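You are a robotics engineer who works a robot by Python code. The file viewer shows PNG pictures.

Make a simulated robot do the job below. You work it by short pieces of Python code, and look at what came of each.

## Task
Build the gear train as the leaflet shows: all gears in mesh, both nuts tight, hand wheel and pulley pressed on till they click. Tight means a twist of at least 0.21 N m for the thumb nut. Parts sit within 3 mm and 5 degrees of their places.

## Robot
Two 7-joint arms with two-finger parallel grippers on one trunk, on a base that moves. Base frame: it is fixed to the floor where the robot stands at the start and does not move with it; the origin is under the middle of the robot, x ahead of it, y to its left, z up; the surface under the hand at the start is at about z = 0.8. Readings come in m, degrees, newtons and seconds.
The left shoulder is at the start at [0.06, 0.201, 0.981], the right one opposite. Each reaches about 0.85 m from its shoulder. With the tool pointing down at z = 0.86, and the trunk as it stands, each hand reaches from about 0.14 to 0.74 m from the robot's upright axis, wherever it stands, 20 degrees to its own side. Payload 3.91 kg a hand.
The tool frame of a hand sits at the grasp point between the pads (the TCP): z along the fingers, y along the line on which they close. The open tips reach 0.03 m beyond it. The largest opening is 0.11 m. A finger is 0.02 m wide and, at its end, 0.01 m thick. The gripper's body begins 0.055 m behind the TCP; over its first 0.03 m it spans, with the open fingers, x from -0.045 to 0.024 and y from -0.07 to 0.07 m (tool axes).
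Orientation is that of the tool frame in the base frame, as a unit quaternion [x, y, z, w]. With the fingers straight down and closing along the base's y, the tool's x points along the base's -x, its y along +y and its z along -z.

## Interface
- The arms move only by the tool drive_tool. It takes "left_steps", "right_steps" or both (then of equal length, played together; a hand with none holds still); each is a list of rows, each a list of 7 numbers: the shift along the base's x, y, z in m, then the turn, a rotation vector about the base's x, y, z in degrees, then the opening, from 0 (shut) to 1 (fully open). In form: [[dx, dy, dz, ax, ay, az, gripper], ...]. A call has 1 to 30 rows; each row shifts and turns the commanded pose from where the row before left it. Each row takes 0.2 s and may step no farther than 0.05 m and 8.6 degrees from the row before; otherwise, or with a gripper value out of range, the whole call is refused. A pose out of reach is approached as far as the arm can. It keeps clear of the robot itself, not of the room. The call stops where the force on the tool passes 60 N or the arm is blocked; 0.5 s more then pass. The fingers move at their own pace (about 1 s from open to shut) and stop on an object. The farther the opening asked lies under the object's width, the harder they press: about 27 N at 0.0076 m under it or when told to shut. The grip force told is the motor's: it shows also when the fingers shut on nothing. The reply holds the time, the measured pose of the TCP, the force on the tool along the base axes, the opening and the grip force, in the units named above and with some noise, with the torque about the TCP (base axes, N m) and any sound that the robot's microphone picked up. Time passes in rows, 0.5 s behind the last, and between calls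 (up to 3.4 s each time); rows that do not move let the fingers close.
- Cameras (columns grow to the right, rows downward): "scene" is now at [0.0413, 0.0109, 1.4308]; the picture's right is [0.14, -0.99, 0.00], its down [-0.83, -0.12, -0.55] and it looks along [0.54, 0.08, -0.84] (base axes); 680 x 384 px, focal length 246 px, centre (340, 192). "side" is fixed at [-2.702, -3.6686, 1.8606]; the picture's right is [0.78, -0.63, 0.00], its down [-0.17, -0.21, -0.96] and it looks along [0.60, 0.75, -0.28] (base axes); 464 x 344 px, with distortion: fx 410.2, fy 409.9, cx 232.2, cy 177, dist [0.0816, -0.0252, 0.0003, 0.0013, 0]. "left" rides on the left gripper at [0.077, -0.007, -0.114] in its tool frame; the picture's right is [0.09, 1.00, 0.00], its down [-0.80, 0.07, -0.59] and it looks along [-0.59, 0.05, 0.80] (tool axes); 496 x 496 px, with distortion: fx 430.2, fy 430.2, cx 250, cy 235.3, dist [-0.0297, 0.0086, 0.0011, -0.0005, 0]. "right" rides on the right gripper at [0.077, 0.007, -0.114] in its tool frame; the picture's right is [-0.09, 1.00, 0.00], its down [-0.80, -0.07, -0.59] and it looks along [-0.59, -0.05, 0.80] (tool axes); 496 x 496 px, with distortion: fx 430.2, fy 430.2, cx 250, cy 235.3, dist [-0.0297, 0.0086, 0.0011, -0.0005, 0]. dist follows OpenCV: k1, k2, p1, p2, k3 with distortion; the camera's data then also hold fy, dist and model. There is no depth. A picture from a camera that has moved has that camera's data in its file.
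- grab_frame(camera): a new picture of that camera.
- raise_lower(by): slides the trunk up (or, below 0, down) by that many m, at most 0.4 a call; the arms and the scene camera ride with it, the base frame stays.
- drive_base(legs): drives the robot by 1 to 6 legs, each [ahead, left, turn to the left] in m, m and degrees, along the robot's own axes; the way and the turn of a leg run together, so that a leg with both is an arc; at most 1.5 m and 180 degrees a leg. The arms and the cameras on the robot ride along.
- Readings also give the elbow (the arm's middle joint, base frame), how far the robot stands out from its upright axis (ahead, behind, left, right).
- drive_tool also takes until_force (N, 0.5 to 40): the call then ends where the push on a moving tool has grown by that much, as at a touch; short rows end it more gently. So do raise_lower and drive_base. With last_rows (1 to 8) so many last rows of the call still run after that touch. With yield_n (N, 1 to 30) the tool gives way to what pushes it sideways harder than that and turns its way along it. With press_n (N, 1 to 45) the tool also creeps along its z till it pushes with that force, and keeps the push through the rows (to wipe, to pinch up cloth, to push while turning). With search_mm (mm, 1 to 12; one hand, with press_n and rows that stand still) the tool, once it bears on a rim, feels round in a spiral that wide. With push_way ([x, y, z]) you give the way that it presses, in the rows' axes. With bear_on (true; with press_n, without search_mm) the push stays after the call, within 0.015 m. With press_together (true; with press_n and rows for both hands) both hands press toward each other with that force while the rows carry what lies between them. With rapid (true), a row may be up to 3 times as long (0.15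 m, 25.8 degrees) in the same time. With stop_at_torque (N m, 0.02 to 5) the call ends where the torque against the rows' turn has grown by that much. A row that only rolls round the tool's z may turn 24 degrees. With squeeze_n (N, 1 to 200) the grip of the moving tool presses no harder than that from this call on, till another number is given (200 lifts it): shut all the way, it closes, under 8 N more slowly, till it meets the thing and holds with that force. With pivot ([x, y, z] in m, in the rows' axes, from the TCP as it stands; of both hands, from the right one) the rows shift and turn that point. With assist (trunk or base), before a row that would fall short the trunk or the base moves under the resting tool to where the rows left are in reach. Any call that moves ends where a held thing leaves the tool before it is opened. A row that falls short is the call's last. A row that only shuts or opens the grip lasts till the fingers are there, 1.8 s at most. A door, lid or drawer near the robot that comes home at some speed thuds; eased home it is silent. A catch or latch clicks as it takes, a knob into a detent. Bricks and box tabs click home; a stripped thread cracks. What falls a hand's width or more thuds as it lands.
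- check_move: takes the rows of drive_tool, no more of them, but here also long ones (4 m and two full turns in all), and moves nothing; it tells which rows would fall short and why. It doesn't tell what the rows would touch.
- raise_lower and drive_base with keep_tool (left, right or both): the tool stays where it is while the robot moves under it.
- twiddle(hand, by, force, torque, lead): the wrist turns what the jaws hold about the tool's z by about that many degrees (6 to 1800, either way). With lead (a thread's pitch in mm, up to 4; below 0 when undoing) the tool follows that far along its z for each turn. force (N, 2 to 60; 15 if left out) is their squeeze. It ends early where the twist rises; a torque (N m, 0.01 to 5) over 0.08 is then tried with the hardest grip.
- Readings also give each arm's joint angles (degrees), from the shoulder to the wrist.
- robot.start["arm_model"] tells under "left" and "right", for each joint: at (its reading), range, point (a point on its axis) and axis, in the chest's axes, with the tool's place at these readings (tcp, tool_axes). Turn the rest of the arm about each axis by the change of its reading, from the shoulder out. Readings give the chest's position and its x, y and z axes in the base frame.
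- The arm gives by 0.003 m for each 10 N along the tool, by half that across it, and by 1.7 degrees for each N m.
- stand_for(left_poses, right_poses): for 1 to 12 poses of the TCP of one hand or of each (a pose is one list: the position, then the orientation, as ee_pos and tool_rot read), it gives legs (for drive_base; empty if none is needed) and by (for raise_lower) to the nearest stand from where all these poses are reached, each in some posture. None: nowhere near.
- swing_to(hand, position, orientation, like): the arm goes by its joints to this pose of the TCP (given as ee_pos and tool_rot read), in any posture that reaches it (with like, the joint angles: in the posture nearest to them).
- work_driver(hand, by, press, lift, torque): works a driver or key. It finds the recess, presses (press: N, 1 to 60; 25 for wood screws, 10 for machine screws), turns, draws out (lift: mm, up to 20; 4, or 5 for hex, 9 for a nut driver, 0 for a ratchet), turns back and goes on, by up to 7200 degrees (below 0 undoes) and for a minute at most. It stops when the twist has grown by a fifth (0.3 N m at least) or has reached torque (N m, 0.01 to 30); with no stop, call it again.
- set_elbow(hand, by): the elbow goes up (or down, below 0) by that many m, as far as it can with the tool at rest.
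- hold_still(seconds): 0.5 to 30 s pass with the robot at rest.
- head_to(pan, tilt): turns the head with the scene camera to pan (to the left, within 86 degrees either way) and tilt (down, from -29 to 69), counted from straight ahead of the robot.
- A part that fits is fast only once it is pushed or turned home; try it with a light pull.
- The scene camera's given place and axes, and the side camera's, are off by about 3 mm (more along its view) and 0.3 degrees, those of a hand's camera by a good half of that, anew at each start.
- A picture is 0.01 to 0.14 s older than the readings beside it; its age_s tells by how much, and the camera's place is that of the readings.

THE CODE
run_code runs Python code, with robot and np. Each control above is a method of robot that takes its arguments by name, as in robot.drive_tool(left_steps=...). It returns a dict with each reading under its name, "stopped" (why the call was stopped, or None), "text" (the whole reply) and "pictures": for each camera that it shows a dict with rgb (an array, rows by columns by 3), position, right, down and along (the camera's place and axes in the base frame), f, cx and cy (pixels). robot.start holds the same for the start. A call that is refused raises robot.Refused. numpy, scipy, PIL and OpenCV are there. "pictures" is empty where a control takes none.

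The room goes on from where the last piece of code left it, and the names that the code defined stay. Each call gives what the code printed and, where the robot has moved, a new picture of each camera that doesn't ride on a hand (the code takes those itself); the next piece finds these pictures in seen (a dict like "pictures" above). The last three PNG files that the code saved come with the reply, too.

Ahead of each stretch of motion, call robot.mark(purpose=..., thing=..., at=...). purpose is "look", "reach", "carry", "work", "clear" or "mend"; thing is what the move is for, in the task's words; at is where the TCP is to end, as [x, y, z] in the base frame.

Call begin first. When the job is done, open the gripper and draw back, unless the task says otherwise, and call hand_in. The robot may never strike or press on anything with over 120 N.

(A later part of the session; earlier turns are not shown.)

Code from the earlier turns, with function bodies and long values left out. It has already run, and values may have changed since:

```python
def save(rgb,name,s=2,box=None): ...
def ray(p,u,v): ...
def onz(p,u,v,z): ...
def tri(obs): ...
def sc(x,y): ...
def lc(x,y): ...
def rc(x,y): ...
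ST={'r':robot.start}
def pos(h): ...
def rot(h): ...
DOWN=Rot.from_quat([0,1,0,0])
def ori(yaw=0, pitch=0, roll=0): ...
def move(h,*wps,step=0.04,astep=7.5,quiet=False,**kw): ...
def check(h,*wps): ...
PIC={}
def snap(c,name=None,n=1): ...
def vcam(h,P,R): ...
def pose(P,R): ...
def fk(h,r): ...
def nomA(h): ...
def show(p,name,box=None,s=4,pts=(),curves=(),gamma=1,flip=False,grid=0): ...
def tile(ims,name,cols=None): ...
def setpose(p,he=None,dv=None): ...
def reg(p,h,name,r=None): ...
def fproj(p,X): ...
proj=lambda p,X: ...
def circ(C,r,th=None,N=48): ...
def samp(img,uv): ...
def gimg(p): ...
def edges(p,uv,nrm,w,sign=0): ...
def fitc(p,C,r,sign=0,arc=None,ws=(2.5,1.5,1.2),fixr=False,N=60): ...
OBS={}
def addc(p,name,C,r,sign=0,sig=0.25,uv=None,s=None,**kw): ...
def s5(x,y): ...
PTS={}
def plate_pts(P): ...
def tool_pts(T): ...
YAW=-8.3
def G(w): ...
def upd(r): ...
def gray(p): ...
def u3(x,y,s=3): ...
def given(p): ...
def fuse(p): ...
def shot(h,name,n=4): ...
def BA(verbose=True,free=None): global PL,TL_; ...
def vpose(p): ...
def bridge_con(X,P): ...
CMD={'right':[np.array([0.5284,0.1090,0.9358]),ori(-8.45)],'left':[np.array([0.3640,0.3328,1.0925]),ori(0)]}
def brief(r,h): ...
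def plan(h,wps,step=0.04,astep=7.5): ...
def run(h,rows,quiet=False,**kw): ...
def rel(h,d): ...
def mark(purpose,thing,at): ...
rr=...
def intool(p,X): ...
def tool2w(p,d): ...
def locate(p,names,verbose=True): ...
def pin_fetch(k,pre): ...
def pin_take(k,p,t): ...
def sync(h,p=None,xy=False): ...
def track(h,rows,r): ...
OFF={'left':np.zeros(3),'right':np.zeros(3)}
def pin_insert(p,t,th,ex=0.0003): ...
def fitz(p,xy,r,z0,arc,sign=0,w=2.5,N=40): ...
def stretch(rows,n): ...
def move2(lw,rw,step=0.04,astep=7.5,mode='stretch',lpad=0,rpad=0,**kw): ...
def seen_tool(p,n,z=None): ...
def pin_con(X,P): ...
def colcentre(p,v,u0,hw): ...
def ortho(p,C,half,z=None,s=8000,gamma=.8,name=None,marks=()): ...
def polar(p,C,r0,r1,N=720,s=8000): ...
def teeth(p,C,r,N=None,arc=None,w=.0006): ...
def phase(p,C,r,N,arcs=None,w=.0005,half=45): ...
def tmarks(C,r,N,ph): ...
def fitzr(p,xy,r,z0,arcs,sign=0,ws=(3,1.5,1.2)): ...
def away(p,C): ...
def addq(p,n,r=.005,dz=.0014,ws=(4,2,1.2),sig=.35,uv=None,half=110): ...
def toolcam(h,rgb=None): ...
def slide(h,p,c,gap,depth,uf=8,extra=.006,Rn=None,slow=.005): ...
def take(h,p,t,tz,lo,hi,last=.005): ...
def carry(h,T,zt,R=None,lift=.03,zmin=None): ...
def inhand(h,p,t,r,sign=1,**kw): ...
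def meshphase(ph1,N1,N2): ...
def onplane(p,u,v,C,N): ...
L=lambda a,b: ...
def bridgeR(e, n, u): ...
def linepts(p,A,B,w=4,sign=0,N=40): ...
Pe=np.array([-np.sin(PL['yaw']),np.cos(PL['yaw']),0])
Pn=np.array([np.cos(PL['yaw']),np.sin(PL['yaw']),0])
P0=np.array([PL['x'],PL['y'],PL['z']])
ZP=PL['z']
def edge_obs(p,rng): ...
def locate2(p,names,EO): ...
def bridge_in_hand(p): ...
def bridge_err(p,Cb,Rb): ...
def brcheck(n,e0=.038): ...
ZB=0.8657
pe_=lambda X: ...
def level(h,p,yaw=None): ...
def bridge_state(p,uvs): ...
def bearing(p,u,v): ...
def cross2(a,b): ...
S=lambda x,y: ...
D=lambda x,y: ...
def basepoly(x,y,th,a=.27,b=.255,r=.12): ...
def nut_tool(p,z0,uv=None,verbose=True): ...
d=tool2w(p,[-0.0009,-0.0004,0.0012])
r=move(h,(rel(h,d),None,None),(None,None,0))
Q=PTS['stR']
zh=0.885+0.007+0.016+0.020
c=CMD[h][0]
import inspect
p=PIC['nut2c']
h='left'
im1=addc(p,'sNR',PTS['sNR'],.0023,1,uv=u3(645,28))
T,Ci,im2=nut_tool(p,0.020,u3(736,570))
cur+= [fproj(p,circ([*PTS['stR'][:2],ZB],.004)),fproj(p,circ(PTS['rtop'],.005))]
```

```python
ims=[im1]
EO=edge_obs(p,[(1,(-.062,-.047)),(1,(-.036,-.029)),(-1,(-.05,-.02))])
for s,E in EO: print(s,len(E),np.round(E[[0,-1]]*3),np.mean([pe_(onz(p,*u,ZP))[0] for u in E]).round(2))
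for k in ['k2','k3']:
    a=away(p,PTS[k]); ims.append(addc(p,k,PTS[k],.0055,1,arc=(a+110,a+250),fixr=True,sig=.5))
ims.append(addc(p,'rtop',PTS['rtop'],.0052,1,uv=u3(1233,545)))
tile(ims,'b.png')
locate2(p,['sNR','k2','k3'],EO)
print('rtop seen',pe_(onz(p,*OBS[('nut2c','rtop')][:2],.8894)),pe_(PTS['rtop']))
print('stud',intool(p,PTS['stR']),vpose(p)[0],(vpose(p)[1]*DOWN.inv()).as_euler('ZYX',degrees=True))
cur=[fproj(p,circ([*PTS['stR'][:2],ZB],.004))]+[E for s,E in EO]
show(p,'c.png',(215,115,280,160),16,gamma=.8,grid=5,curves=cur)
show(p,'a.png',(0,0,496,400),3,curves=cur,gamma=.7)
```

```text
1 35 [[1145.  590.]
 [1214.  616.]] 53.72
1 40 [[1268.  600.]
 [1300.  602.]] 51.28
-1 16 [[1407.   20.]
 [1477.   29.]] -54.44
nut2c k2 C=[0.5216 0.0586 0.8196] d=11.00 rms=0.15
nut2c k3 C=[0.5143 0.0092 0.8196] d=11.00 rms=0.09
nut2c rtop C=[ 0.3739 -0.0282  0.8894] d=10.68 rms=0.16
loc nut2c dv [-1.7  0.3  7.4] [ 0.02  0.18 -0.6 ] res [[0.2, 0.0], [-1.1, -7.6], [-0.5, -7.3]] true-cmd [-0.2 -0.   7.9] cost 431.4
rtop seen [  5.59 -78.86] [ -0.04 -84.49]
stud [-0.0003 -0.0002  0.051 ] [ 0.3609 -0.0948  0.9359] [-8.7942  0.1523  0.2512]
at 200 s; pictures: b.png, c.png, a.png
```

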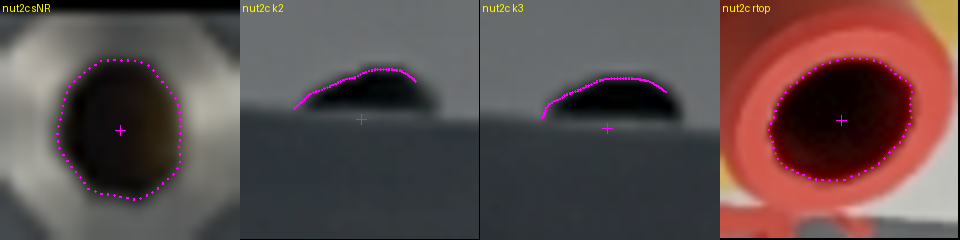

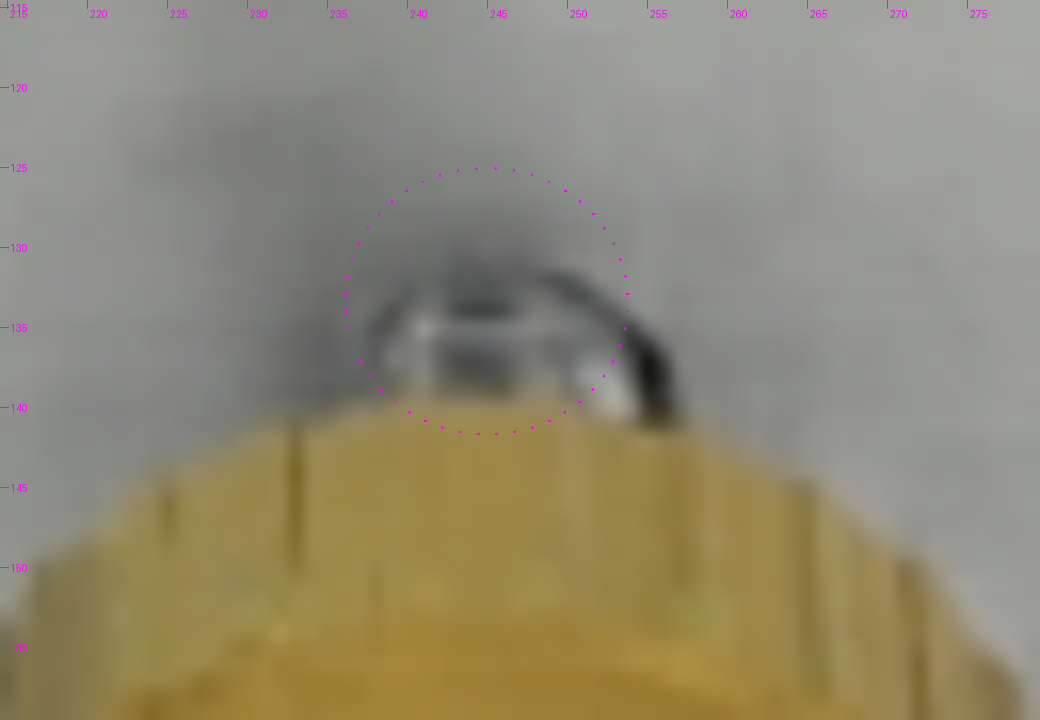

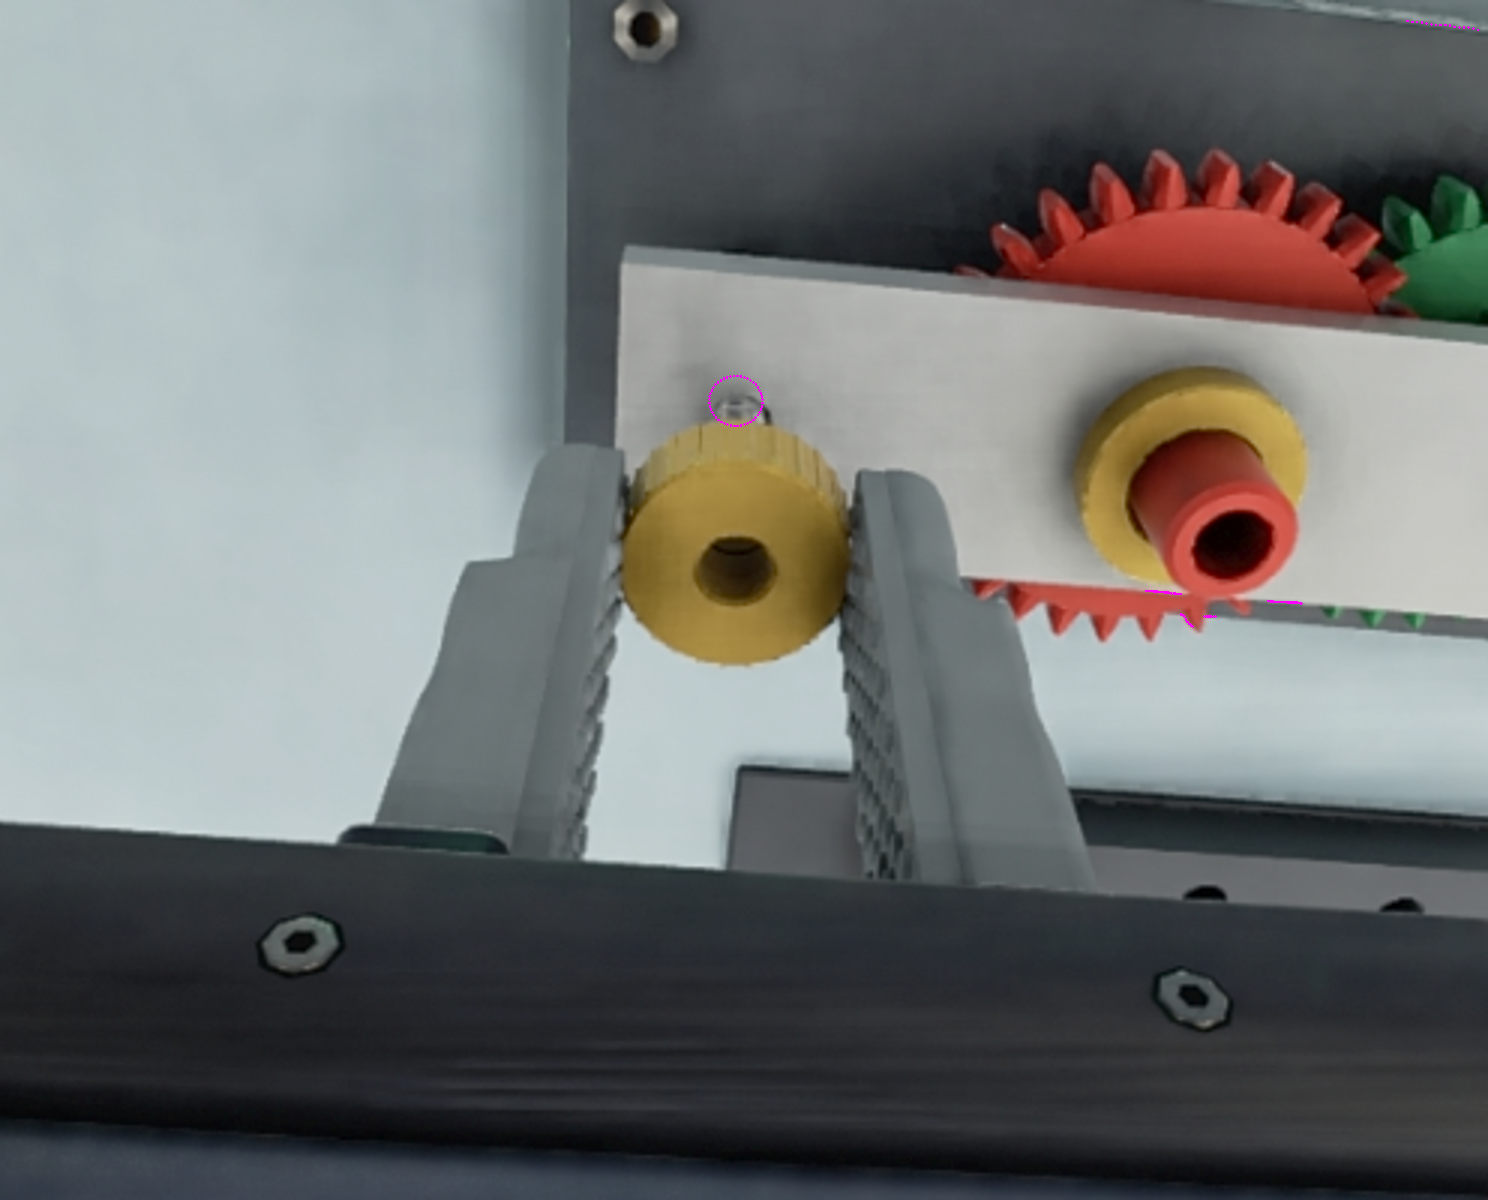

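```python
p['dv']=np.zeros(6); setpose(p)
E1=linepts(p,P0+.0560*Pn-.033*Pe,P0+.0560*Pn+.005*Pe,1.8)
E2=linepts(p,P0-.0540*Pn-.06*Pe,P0-.0540*Pn-.02*Pe,2.5)
for E in (E1,E2): print(len(E),np.round(E[[0,-1]]*3),np.array([pe_(onz(p,*u,ZP))[0] for u in E]).round(1))
show(p,'a.png',(380,180,496,230),12,curves=[E1],gamma=.7)
show(p,'b.png',(380,0,496,30),12,curves=[E2],gamma=.7)
```

```text
40 [[1279.  621.]
 [1453.  636.]] [56.  56.  55.9 56.  56.  56.  56.  55.9 55.9 55.9 56.1 56.1 56.  56.  56.  55.9 55.9 56.1 56.1 55.9 55.9 56.  55.9 55.8 56.  56.1 56.1 56.1 56.1 56.  55.9
 56.  56.2 56.1 56.2 56.1 56.  56.  56.  56.1]
22 [[1344.   13.]
 [1476.   29.]] [-54.4 -54.4 -54.4 -54.4 -54.4 -54.3 -54.2 -54.3 -54.5 -54.5 -54.4 -54.4 -54.5 -54.4 -54.4 -54.4 -54.5 -54.5 -54.4 -54.5 -54.6 -54.4]
at 200 s; pictures: a.png, b.png
```

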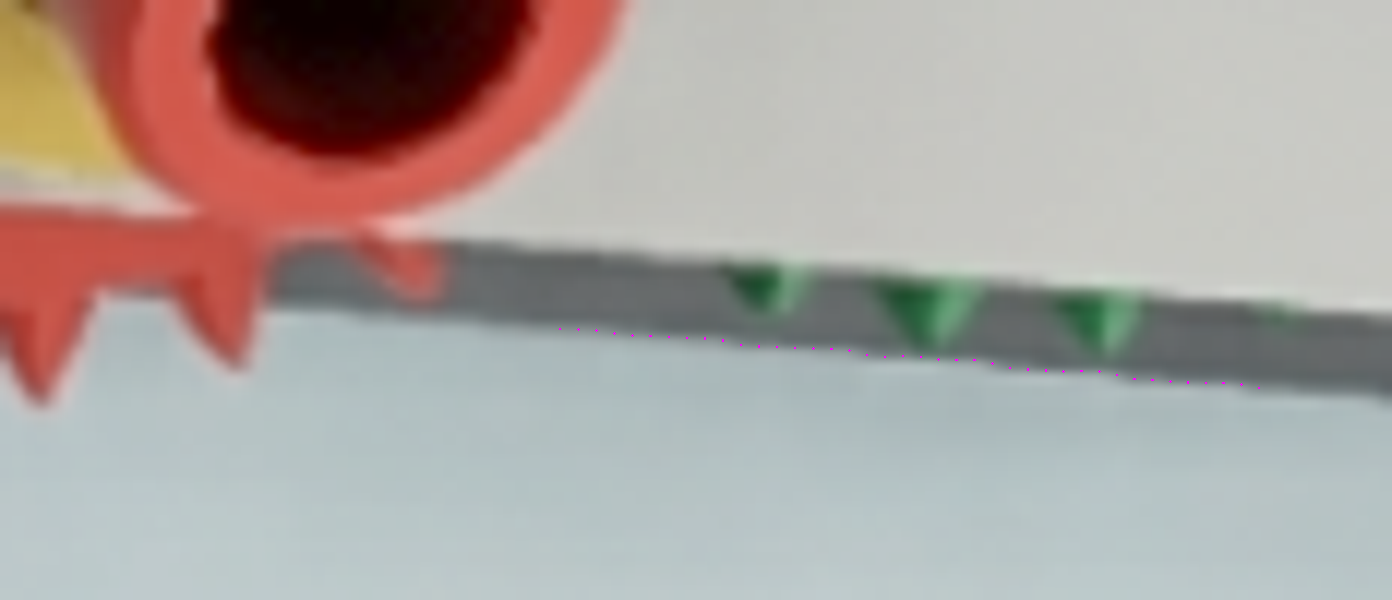

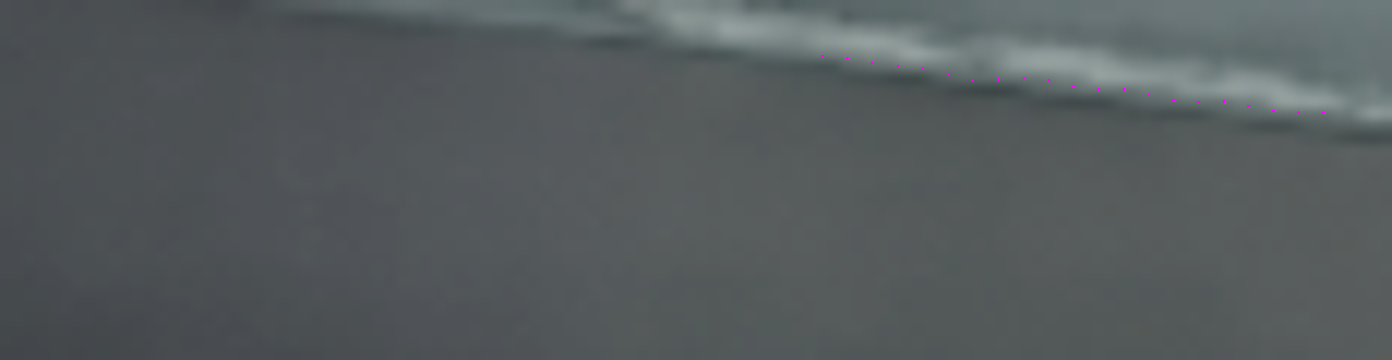

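```python
locate2(p,['sNR','k2','k3'],[(1,E1)])
print('rtop seen',pe_(onz(p,*OBS[('nut2c','rtop')][:2],.8894)),pe_(PTS['rtop']))
print('stud',intool(p,PTS['stR']),vpose(p)[0],(vpose(p)[1]*DOWN.inv()).as_euler('ZYX',degrees=True))
cur=[fproj(p,circ([*PTS['stR'][:2],ZB],.004))]
show(p,'c.png',(215,115,280,160),16,gamma=.8,grid=5,curves=cur)
print(CMD['left'][0],OFF)
```

```text
loc nut2c dv [-1.   0.3 -0.1] [0.01 0.03 0.01] res [[-0.0, -0.0], [0.2, -0.1], [-0.0, -0.3]] true-cmd [0.5 0.  0.5] cost 1.7
rtop seen [  1.79 -82.24] [ -0.04 -84.49]
stud [ 0.0005 -0.0003  0.0435] [ 0.3616 -0.0948  0.9285] [-8.1765  0.0018  0.259 ]
[ 0.361  -0.0948  0.928 ] {'left': array([0., 0., 0.]), 'right': array([0., 0., 0.])}
at 200 s; pictures: c.png
```

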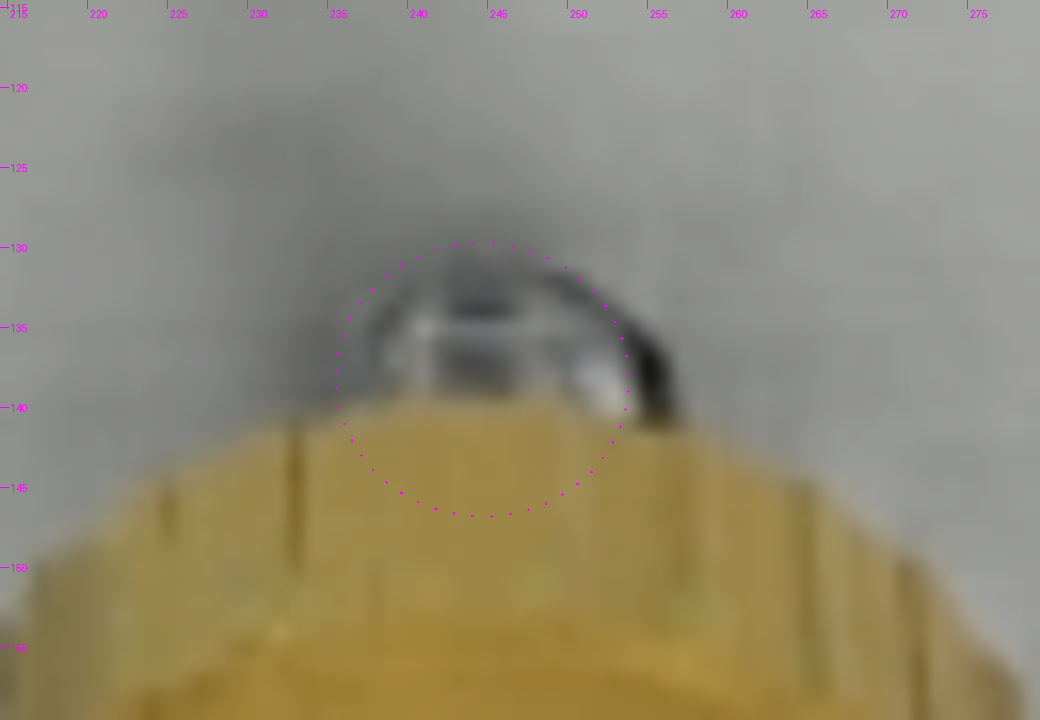

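```python
print([k for k in OBS if k[1] in('rtop','ytop')])
for k in ['bu2b','bu2c','bu2d','top1','top2','nutb','nut2a','nut2b','nut2c','bu1f','brg']:
    q=PIC[k]; print(k,q.get('hand'),np.round(q['position'],3),np.round(q['dv'][:3]*1e3,1) if 'dv' in q else None,np.round(proj(q,PTS['rtop'])))
tile([show(PIC[k],None,(0,0,496,300),1.4) for k in ['bu2c','bu2d','top1','top2']],'a.png',2) if 'cols' in inspect.signature(tile).parameters or len(inspect.signature(tile).parameters)>2 else None
```

```text
[('nut2c', 'rtop')]
bu2b right [ 0.197 -0.192  0.954] [0. 0. 0.] [890. 453.]
bu2c right [ 0.294 -0.01   1.049] [-0.2 -0.   0.2] [246. 158.]
bu2d right [ 0.296 -0.012  1.012] [0. 0. 0.] [248. 201.]
top1 right [ 0.297 -0.011  1.131] [0. 0. 0.] [247.  89.]
top2 right [ 0.365 -0.035  1.131] [0. 0. 0.] [264. -69.]
nutb left [0.667 0.302 1.204] [0. 0. 0.] [-16339. -19350.]
nut2a left [0.766 0.364 0.981] [0. 0. 0.] [-238.  606.]
nut2b left [0.767 0.365 0.951] [0. 0. 0.] [-281.  663.]
nut2c left [ 0.284 -0.089  1.042] [-1.   0.3 -0.1] [406. 177.]
bu1f right [0.318 0.156 1.012] [0. 0. 0.] [-209.  244.]
brg left [0.389 0.128 0.998] [0. 0. 0.] [229. 386.]
at 200 s; pictures: a.png
```

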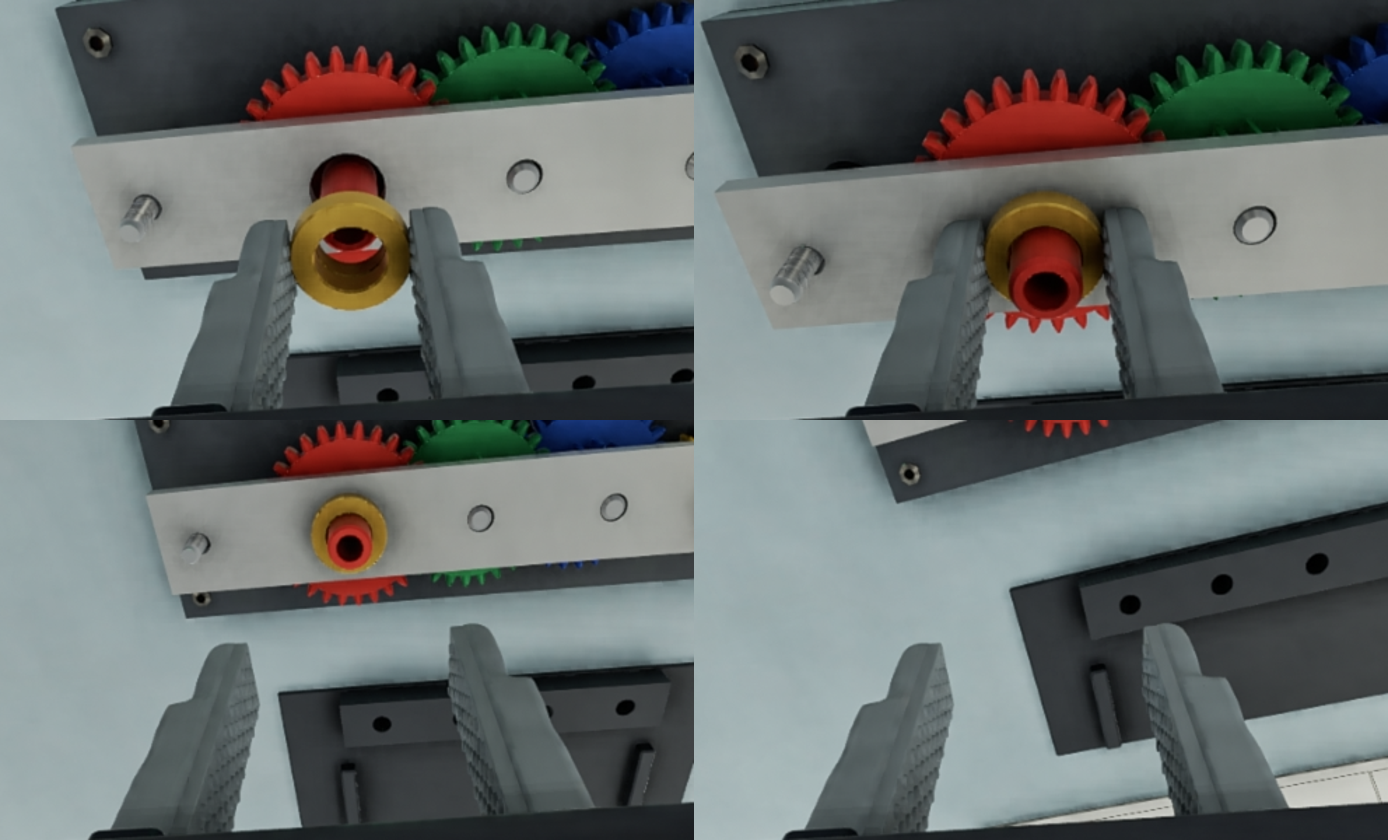

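```python
ims=[]
q=PIC['top1']
ims.append(addc(q,'sFR',PTS['sFR'],.0023,1,uv=(201/1.4,(598-420)/1.4)))
ims.append(addq(q,'q2')); ims.append(addq(q,'q3'))
for k in ['k4','k2']: ims.append(addc(q,k,PTS[k],.0055,1,ws=(4,2,1.2)))
locate(q,['sFR','q2','q3','k4','k2'])
ims.append(addc(q,'rtop',PTS['rtop'],.0052,1,uv=(349/1.4,(547-420)/1.4)))
q2=PIC['bu2d']
ims.append(addc(q2,'sNR',PTS['sNR'],.0023,1,uv=((751-694)/1.4,62/1.4))); ims.append(addq(q2,'q3'))
locate(q2,['sNR','q3'])
ims.append(addc(q2,'rtop',PTS['rtop'],.0052,1,uv=((1047-694)/1.4,291/1.4)))
X,e=tri([(PIC[k],*OBS[(k,'rtop')][:2]) for k in ['top1','bu2d','nut2c']]); print(X,pe_(X),e)
ims.append(addc(q2,'stR',PTS['stR'],.003,0,uv=((784-694)/1.4,293/1.4)))
print(pe_(onz(q2,*OBS[('bu2d','stR')][:2],.885)),pe_(PTS['stR']))
tile(ims,'a.png',5)
show(q2,'b.png',(40,165,110,230),14,grid=5)
```

```text
top1 sFR C=[ 0.4014 -0.1183  0.8218] d=4.23 rms=0.13
top1 q2 C=[0.3875 0.082  0.8678] d=9.58 rms=0.06
top1 q3 C=[0.3795 0.0266 0.8676] d=9.41 rms=0.06
top1 k4 C=[ 0.5056 -0.0398  0.8196] d=10.88 rms=0.07
top1 k2 C=[0.5208 0.0572 0.8196] d=14.43 rms=0.20
loc top1 dv [-0.3 -0.4  0.3] [0.01 0.04 0.08] res [[-0.3, -0.1], [-0.1, 0.6], [-0.3, -0.0], [0.0, 0.1], [2.2, -0.5]] true-cmd [  1.4   1.9 118.9]
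top1 rtop C=[ 0.3723 -0.0291  0.8894] d=10.41 rms=0.08
bu2d sNR C=[ 0.3166 -0.1063  0.8218] d=4.74 rms=0.09
bu2d q3 C=[0.3797 0.0261 0.8676] d=9.81 rms=0.06
loc bu2d dv [-0.6  0.1 -0.1] [ 0.01  0.01 -0.02] res [[-0.0, -0.1], [-0.0, 0.0]] true-cmd [ 0.7  1.4 -0.6]
bu2d rtop C=[ 0.3726 -0.0293  0.8894] d=10.84 rms=0.20
[ 0.3714 -0.0289  0.8917] [  0.55 -83.47] [0.1, 0.2, 0.1]
bu2d stR C=[ 0.3611 -0.0949  0.885 ] d=5.95 rms=0.09
[   0.03 -150.21] [   0.   -150.15]
at 200 s; pictures: a.png, b.png
```

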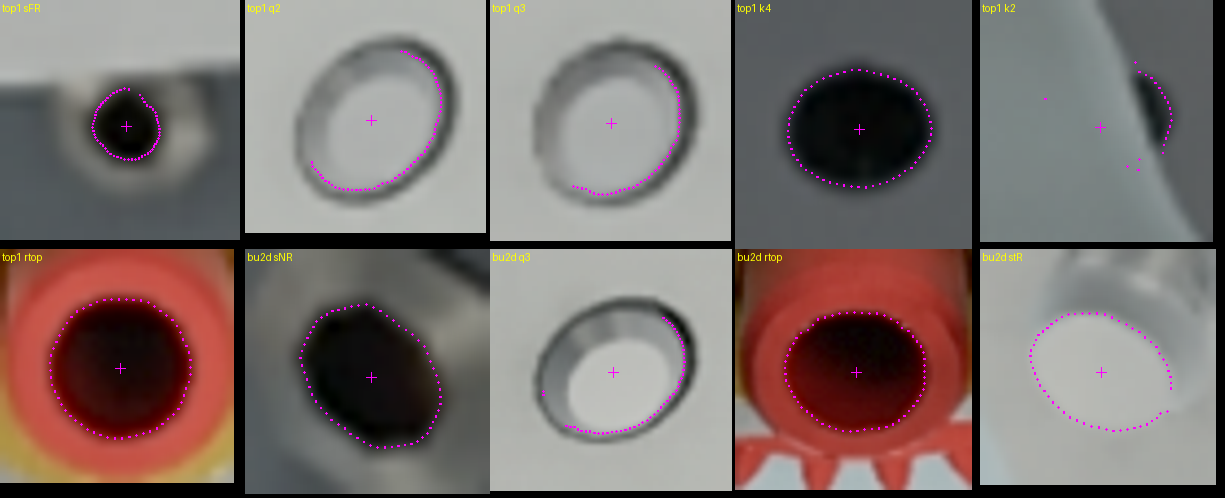

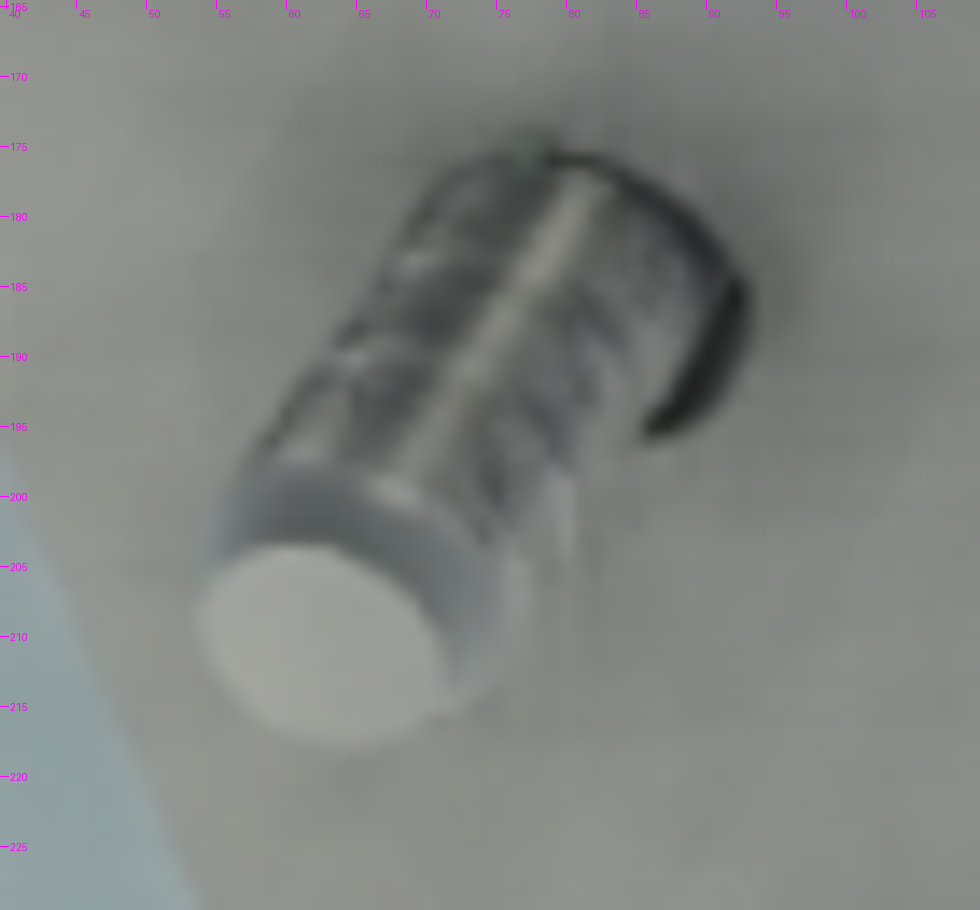

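```python
for k in ['redc','redd','rede','bra','brb','brc','brd','bre','brf','brg','bu1c','yeld','bluec','blued']:
    q=PIC[k]; print(k,q.get('hand'),np.round(q['position'],3),np.round(q['dv'][:3]*1e3,1),np.round(proj(q,PTS['rtop'])),np.round(proj(q,PTS['ytop'])))
tile([show(PIC[k],None,(0,0,496,300),1.4) for k in ['redd','rede','brd','bu1c']],'a.png',2)
show(PIC['nut2c'],'b.png',(300,30,496,130),7,gamma=.7,grid=10)
```

```text
redc left [ 0.295 -0.014  1.043] [ 0.2 -0.4  0.2] [244. 164.] [671. 157.]
redd left [ 0.296 -0.013  1.009] [-0.5  0.4 -1.1] [240. 211.] [749. 203.]
rede left [ 0.298 -0.014  1.009] [0. 0. 0.] [240. 204.] [752. 196.]
bra left [0.643 0.229 0.999] [-0.1  0.7 -0.4] [-40. 479.] [-248.  328.]
brb left [0.641 0.221 0.946] [0. 0. 0.] [-89. 568.] [-415.  447.]
brc left [0.391 0.134 1.037] [ 0.8  0.  -0.5] [230. 324.] [269. -92.]
brd left [0.39  0.129 1.028] [-0.2  0.1 -0.6] [229. 332.] [ 270. -118.]
bre left [0.389 0.13  1.017] [ 1.   0.8 -0.6] [230. 351.] [ 278. -119.]
brf left [0.39  0.128 0.999] [ 0.7 -0.  -1.5] [228. 386.] [ 281. -130.]
brg left [0.389 0.128 0.998] [0. 0. 0.] [229. 386.] [ 283. -132.]
bu1c right [0.319 0.156 1.048] [ 0.9  0.5 -0.5] [-133.  189.] [253. 159.]
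yeld right [0.319 0.156 1.008] [ 0.2  0.4 -0.3] [-220.  249.] [249. 214.]
bluec left [0.323 0.125 1.034] [-0.3  1.1 -1.2] [ 16. 264.] [393. 116.]
blued left [0.323 0.126 0.984] [-0.2  0.5 -1.1] [-41. 364.] [445. 187.]
at 200 s; pictures: a.png, b.png
```

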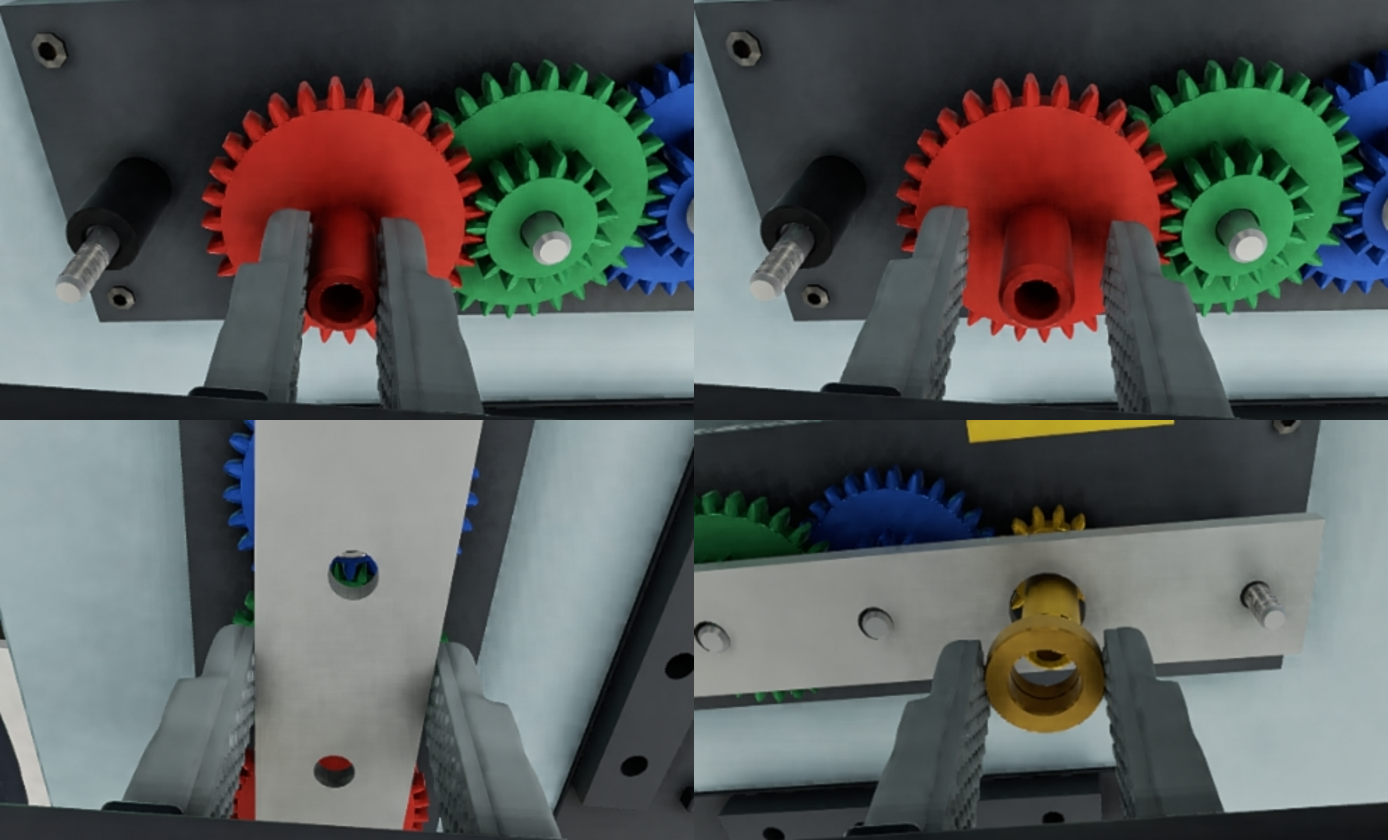

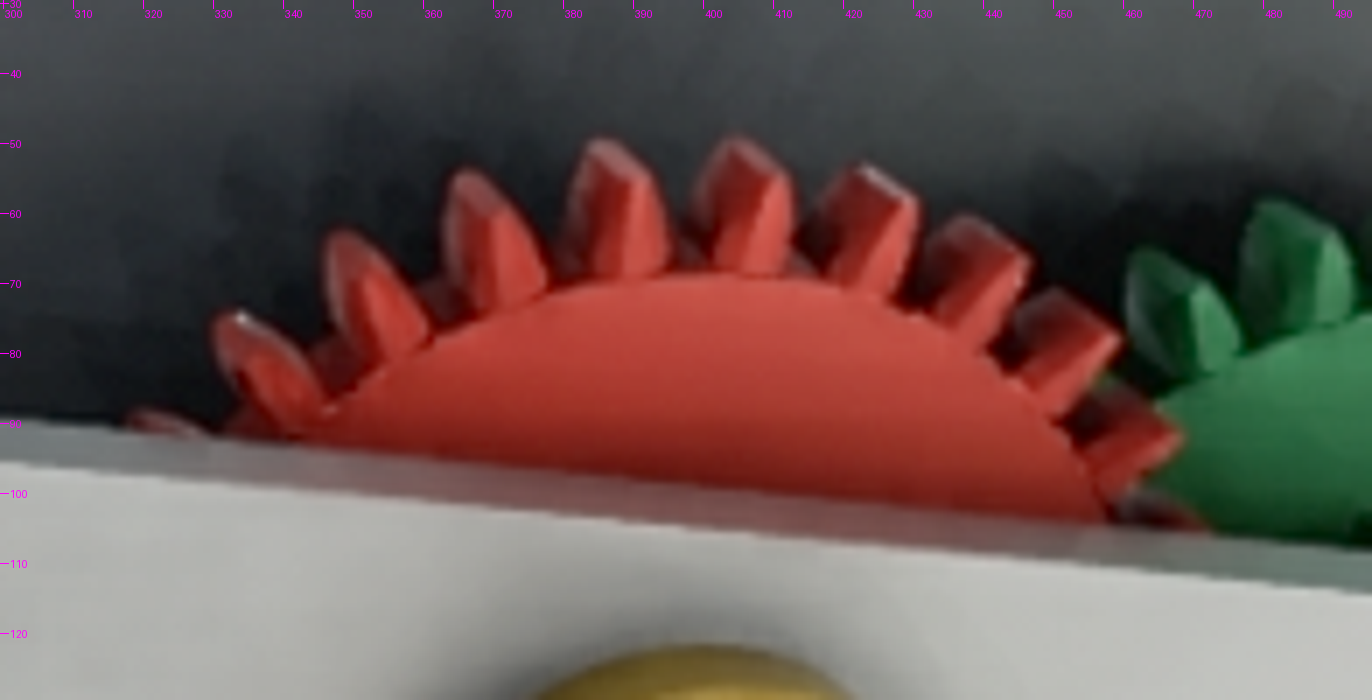

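```python
ims=[]
q=PIC['rede']
addc(q,'sNR',PTS['sNR'],.0023,1,uv=((744-694)/1.4,48/1.4)); addc(q,'sFR',PTS['sFR'],.0023,1,uv=((817-694)/1.4,297/1.4)); addq(q,'q3')
locate(q,['sNR','sFR','q3'])
ims.append(addc(q,'rtop',PTS['rtop'],.0052,1,uv=((1031-694)/1.4,299/1.4)))
print('rede top at .8917',pe_(onz(q,*OBS[('rede','rtop')][:2],.8917)),'at .8894',pe_(onz(q,*OBS[('rede','rtop')][:2],.8894)))
xy=PTS['h4'][:2]
for k,arcs in [('rede',[(-8+180-100,-8+180+70)]),('bu2d',[(172-45,172+45)]),('top1',[(172-45,172+45)]),('nut2c',[(172-45,172+45)])]:
    q=PIC[k]
    if k=='rede':
        z,r=fitzr(q,xy,.0365,.8535,arcs); print(k,z,r); rr=r; zz=z
        C,r2,e,E=fitc(q,[*xy,z],r,0,arc=arcs[0]); print(pe_(C),r2,e)
    z=fitz(q,xy,rr,zz,arcs[0] if k!='rede' else (127,217)); print(k,'z',round(z,4))
    c=proj(q,[*xy,z]); ims.append(show(q,None,(c[0]-110,c[1]-110,c[0]+110,c[1]+20),3,curves=[fproj(q,circ([*xy,z],rr,N=90))],gamma=.7))
tile(ims[1:],'a.png',2)
```

```text
rede sNR C=[ 0.3175 -0.1068  0.8218] d=4.83 rms=0.11
rede sFR C=[ 0.4031 -0.1195  0.8218] d=4.52 rms=0.07
rede q3 C=[0.3811 0.0262 0.8676] d=10.19 rms=0.09
loc rede dv [-1.5  0.2 -0.8] [ 0.01  0.01 -0.02] res [[0.0, -0.0], [-0.0, -0.0], [-0.0, -0.0]] true-cmd [ 0.9  0.2 -0.4]
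rede rtop C=[ 0.3725 -0.0288  0.8894] d=10.84 rms=0.27
rede top at .8917 [  0.17 -83.15] at .8894 [  1.67 -83.22]
rede 0.8526466146999997 0.035764378164837164
[ -0.42 -83.91] 0.0352422312042606 0.2566867533280905
rede z 0.8522
bu2d z 0.8534
top1 z 0.86
nut2c z 0.8524
at 200 s; pictures: a.png
```

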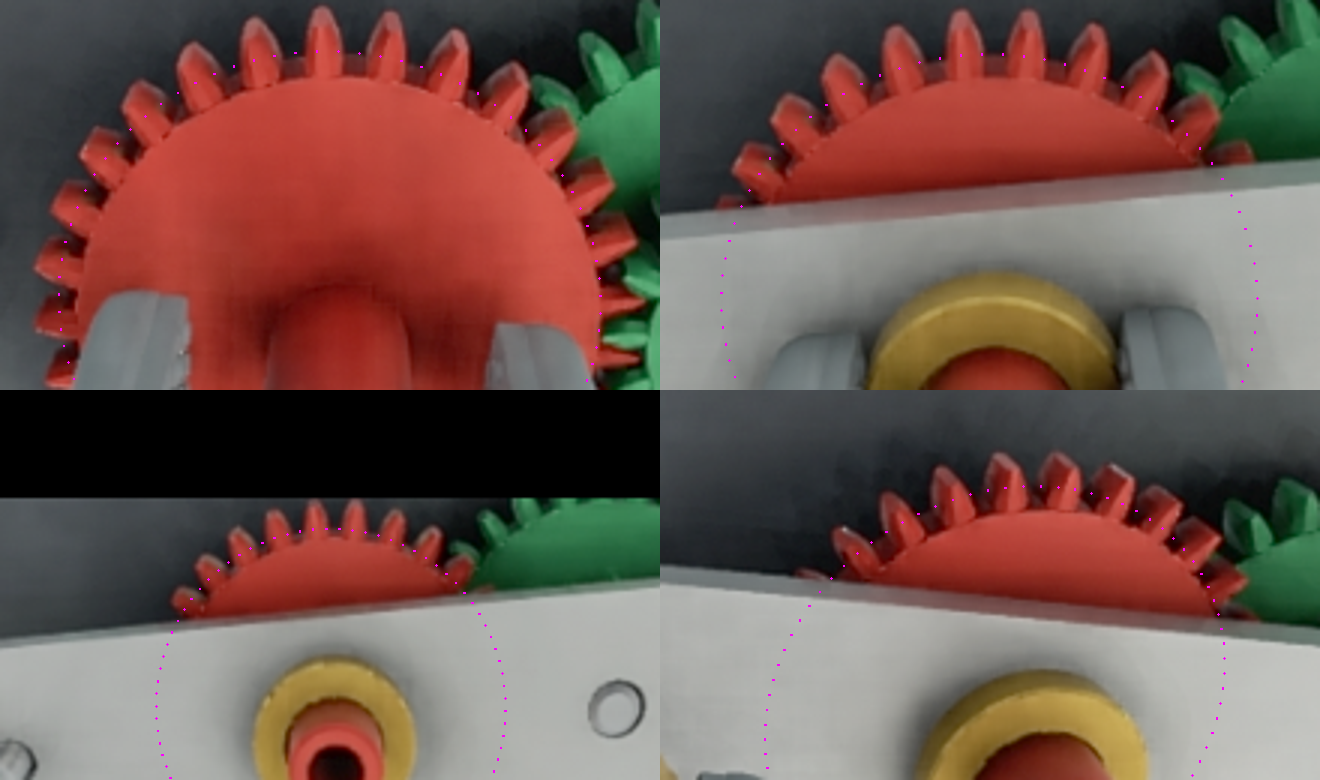

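```python
q=PIC['rede']; ims=[]
for nm,xy,r,z0,arcs in [('red',PTS['h4'][:2]+[.0002,.0006],.0333,.8555,[(80,250)]),('gp',PTS['h3'][:2],.0148,.8555,[(0,360)])]:
    z,r=fitzr(q,xy,r,z0,arcs,ws=(3,2,1.2)); print(nm,round(z,4),round(r,4)); c=proj(q,[*xy,z])
    ims.append(show(q,None,(c[0]-110,c[1]-110,c[0]+110,c[1]+60),3,curves=[fproj(q,circ([*xy,z],r,N=90))],gamma=.7))
tile(ims,'a.png')
ims=[];ob=[]
for k in ['yeld','bluec','blued','bluee','bu1f','bu1e','greenc','greend','w1c','w1d','w2d','orangc']:
    q=PIC[k]; c=proj(q,PTS['ytop']); print(k,c.round(),q['dv'][:3].round(4))
    if 20<c[0]<476 and 20<c[1]<280: ims.append(show(q,None,(c[0]-30,c[1]-30,c[0]+30,c[1]+30),4,[c],gamma=.7))
tile(ims,'b.png',5)
```

```text
red 0.8546 0.0338
gp 0.8576 0.0155
yeld [249. 214.] [ 0.0002  0.0004 -0.0003]
bluec [393. 116.] [-0.0003  0.0011 -0.0012]
blued [445. 187.] [-0.0002  0.0005 -0.0011]
bluee [459. 199.] [ 0.0009 -0.0006 -0.0025]
bu1f [249. 210.] [0. 0. 0.]
bu1e [250. 211.] [0. 0. 0.]
greenc [526. 199.] [-0.0001 -0.0003  0.    ]
greend [610. 282.] [ 0.0003 -0.0006 -0.0008]
w1c [388. 201.] [-0.0007 -0.0002 -0.0002]
w1d [425. 256.] [0. 0. 0.]
w2d [719. 275.] [0. 0. 0.]
orangc [731. 153.] [ 0.0003 -0.0004 -0.0001]
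at 200 s; pictures: a.png, b.png
```

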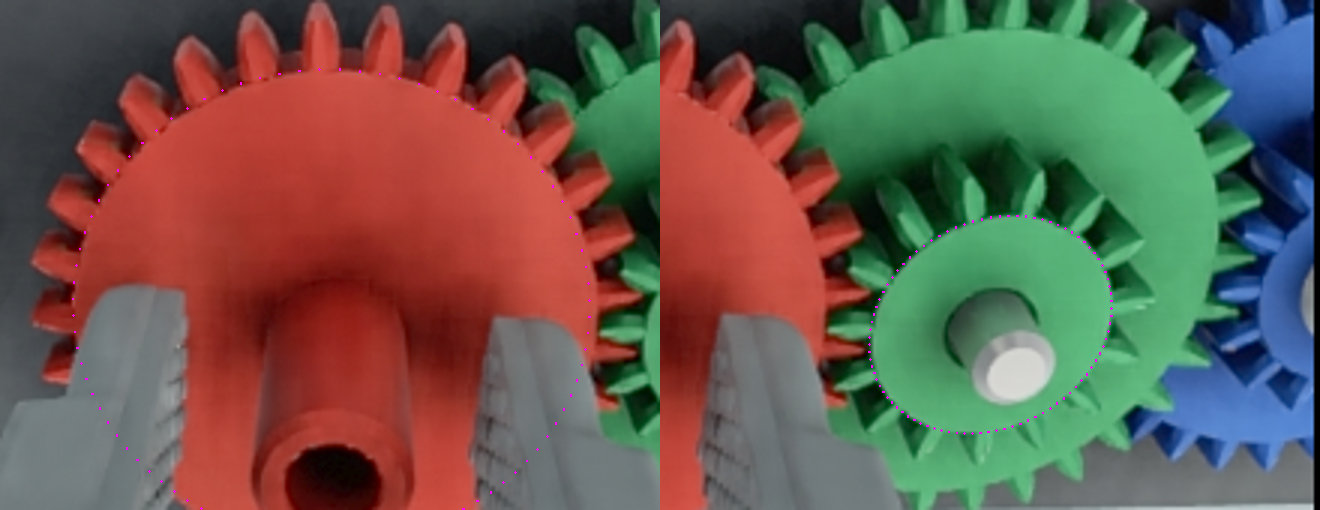

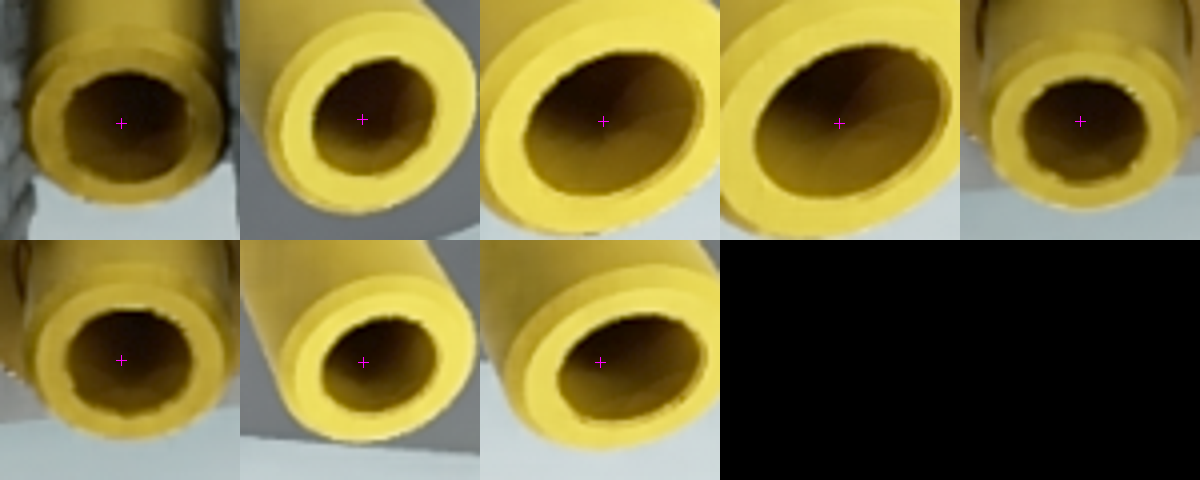

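```python
PTS['rtop']=np.array([0.3714,-0.0289,0.8917])
h='left'; p=PIC['nut2c']
d=tool2w(p,[.0006,-.0001,0]); sync(h,p); Rn=level(h,p)
mark('carry','thumb nut',rel(h,d+[0,0,-.010]))
z0=CMD[h][0][2]
r=move(h,(rel(h,d+[0,0,-.004]),Rn,None,.004),(rel(h,d+[0,0,-.026]),None,None,.002),until_force=4)
print('travel',z0-CMD[h][0][2])
p=shot(h,'nut2d'); show(p,'a.png',(0,0,496,300),3)
T,Ci,im2=nut_tool(p,0.020,u3(736,570)); print(r['text'])
```

```text
t=202.7 left p=[ 0.3602 -0.0942  0.9144] -cmd=[-0.2  0.6  0. ] ypr=[-8.1 -0.4 -0.3] F=[0.1, -0.7, -1.3] M=[0.02, 0.02, 0.02] gap=0.0267 gf=27.5 stop=stopped in row 9 (left hand): the force on the tool changed by as much as was asked; the commanded pose now lies on the row's line, as far along as the tool got
   > stopped in row 9 (left hand): the force on the tool changed by as much as was asked; the commanded pose now lies on the row's line, as far along as the tool got
travel 0.014100432747555014
nut [-0.0007  0.0001  0.02  ] 0.00486 [-0.0002  0.      0.02  ] 0.01407 0.23 -> [0.0002 0.     0.0194]
time: 202.7
left_ee_pos: [0.3602, -0.0942, 0.9144]
left_tool_rot: [0.071, 0.997, -0.003, 0.003]
left_force: [0.1, -0.7, -1.3]
left_moment: [0.02, 0.02, 0.02]
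left_finger_gap: 0.0267
left_grip_force: 27.5
left_joint angles: [-51.5, 49.1, -4.5, 113.0, -18.0, 34.0, 64.9]
left_elbow: [0.3053, 0.0774, 1.3785]
right_ee_pos: [0.6443, -0.3288, 0.8866]
right_tool_rot: [0.074, 0.997, 0.0, -0.001]
right_force: [-0.4, -0.7, -0.8]
right_moment: [0.0, -0.04, -0.02]
right_finger_gap: 0.0798
right_grip_force: 0.1
right_joint angles: [5.2, 58.9, -1.4, 62.6, -22.2, 58.4, 5.7]
right_elbow: [0.3776, -0.3138, 1.2574]
left joints allow a turn about the tool's z of: [280.0, -170.0]
trunk travel left (down, up): [-0.545, 0.045]
robot x, y, heading: [0.0732, 0.0217, -8.7]
stands out: [0.66, 0.287, 0.298, 0.351]
chest position: [0.0776, 0.0187, 1.1015]
chest axes: [[0.9887, -0.1501, -0.0023], [0.1501, 0.9887, 0.0009], [0.0022, -0.0013, 1.0]]
head pan, tilt: [8.3, 56.7]
stopped in row 9 (left hand): the force on the tool changed by as much as was asked; the commanded pose now lies on the row's line, as far along as the tool got
at 203 s; pictures: scene, side, a.png
```

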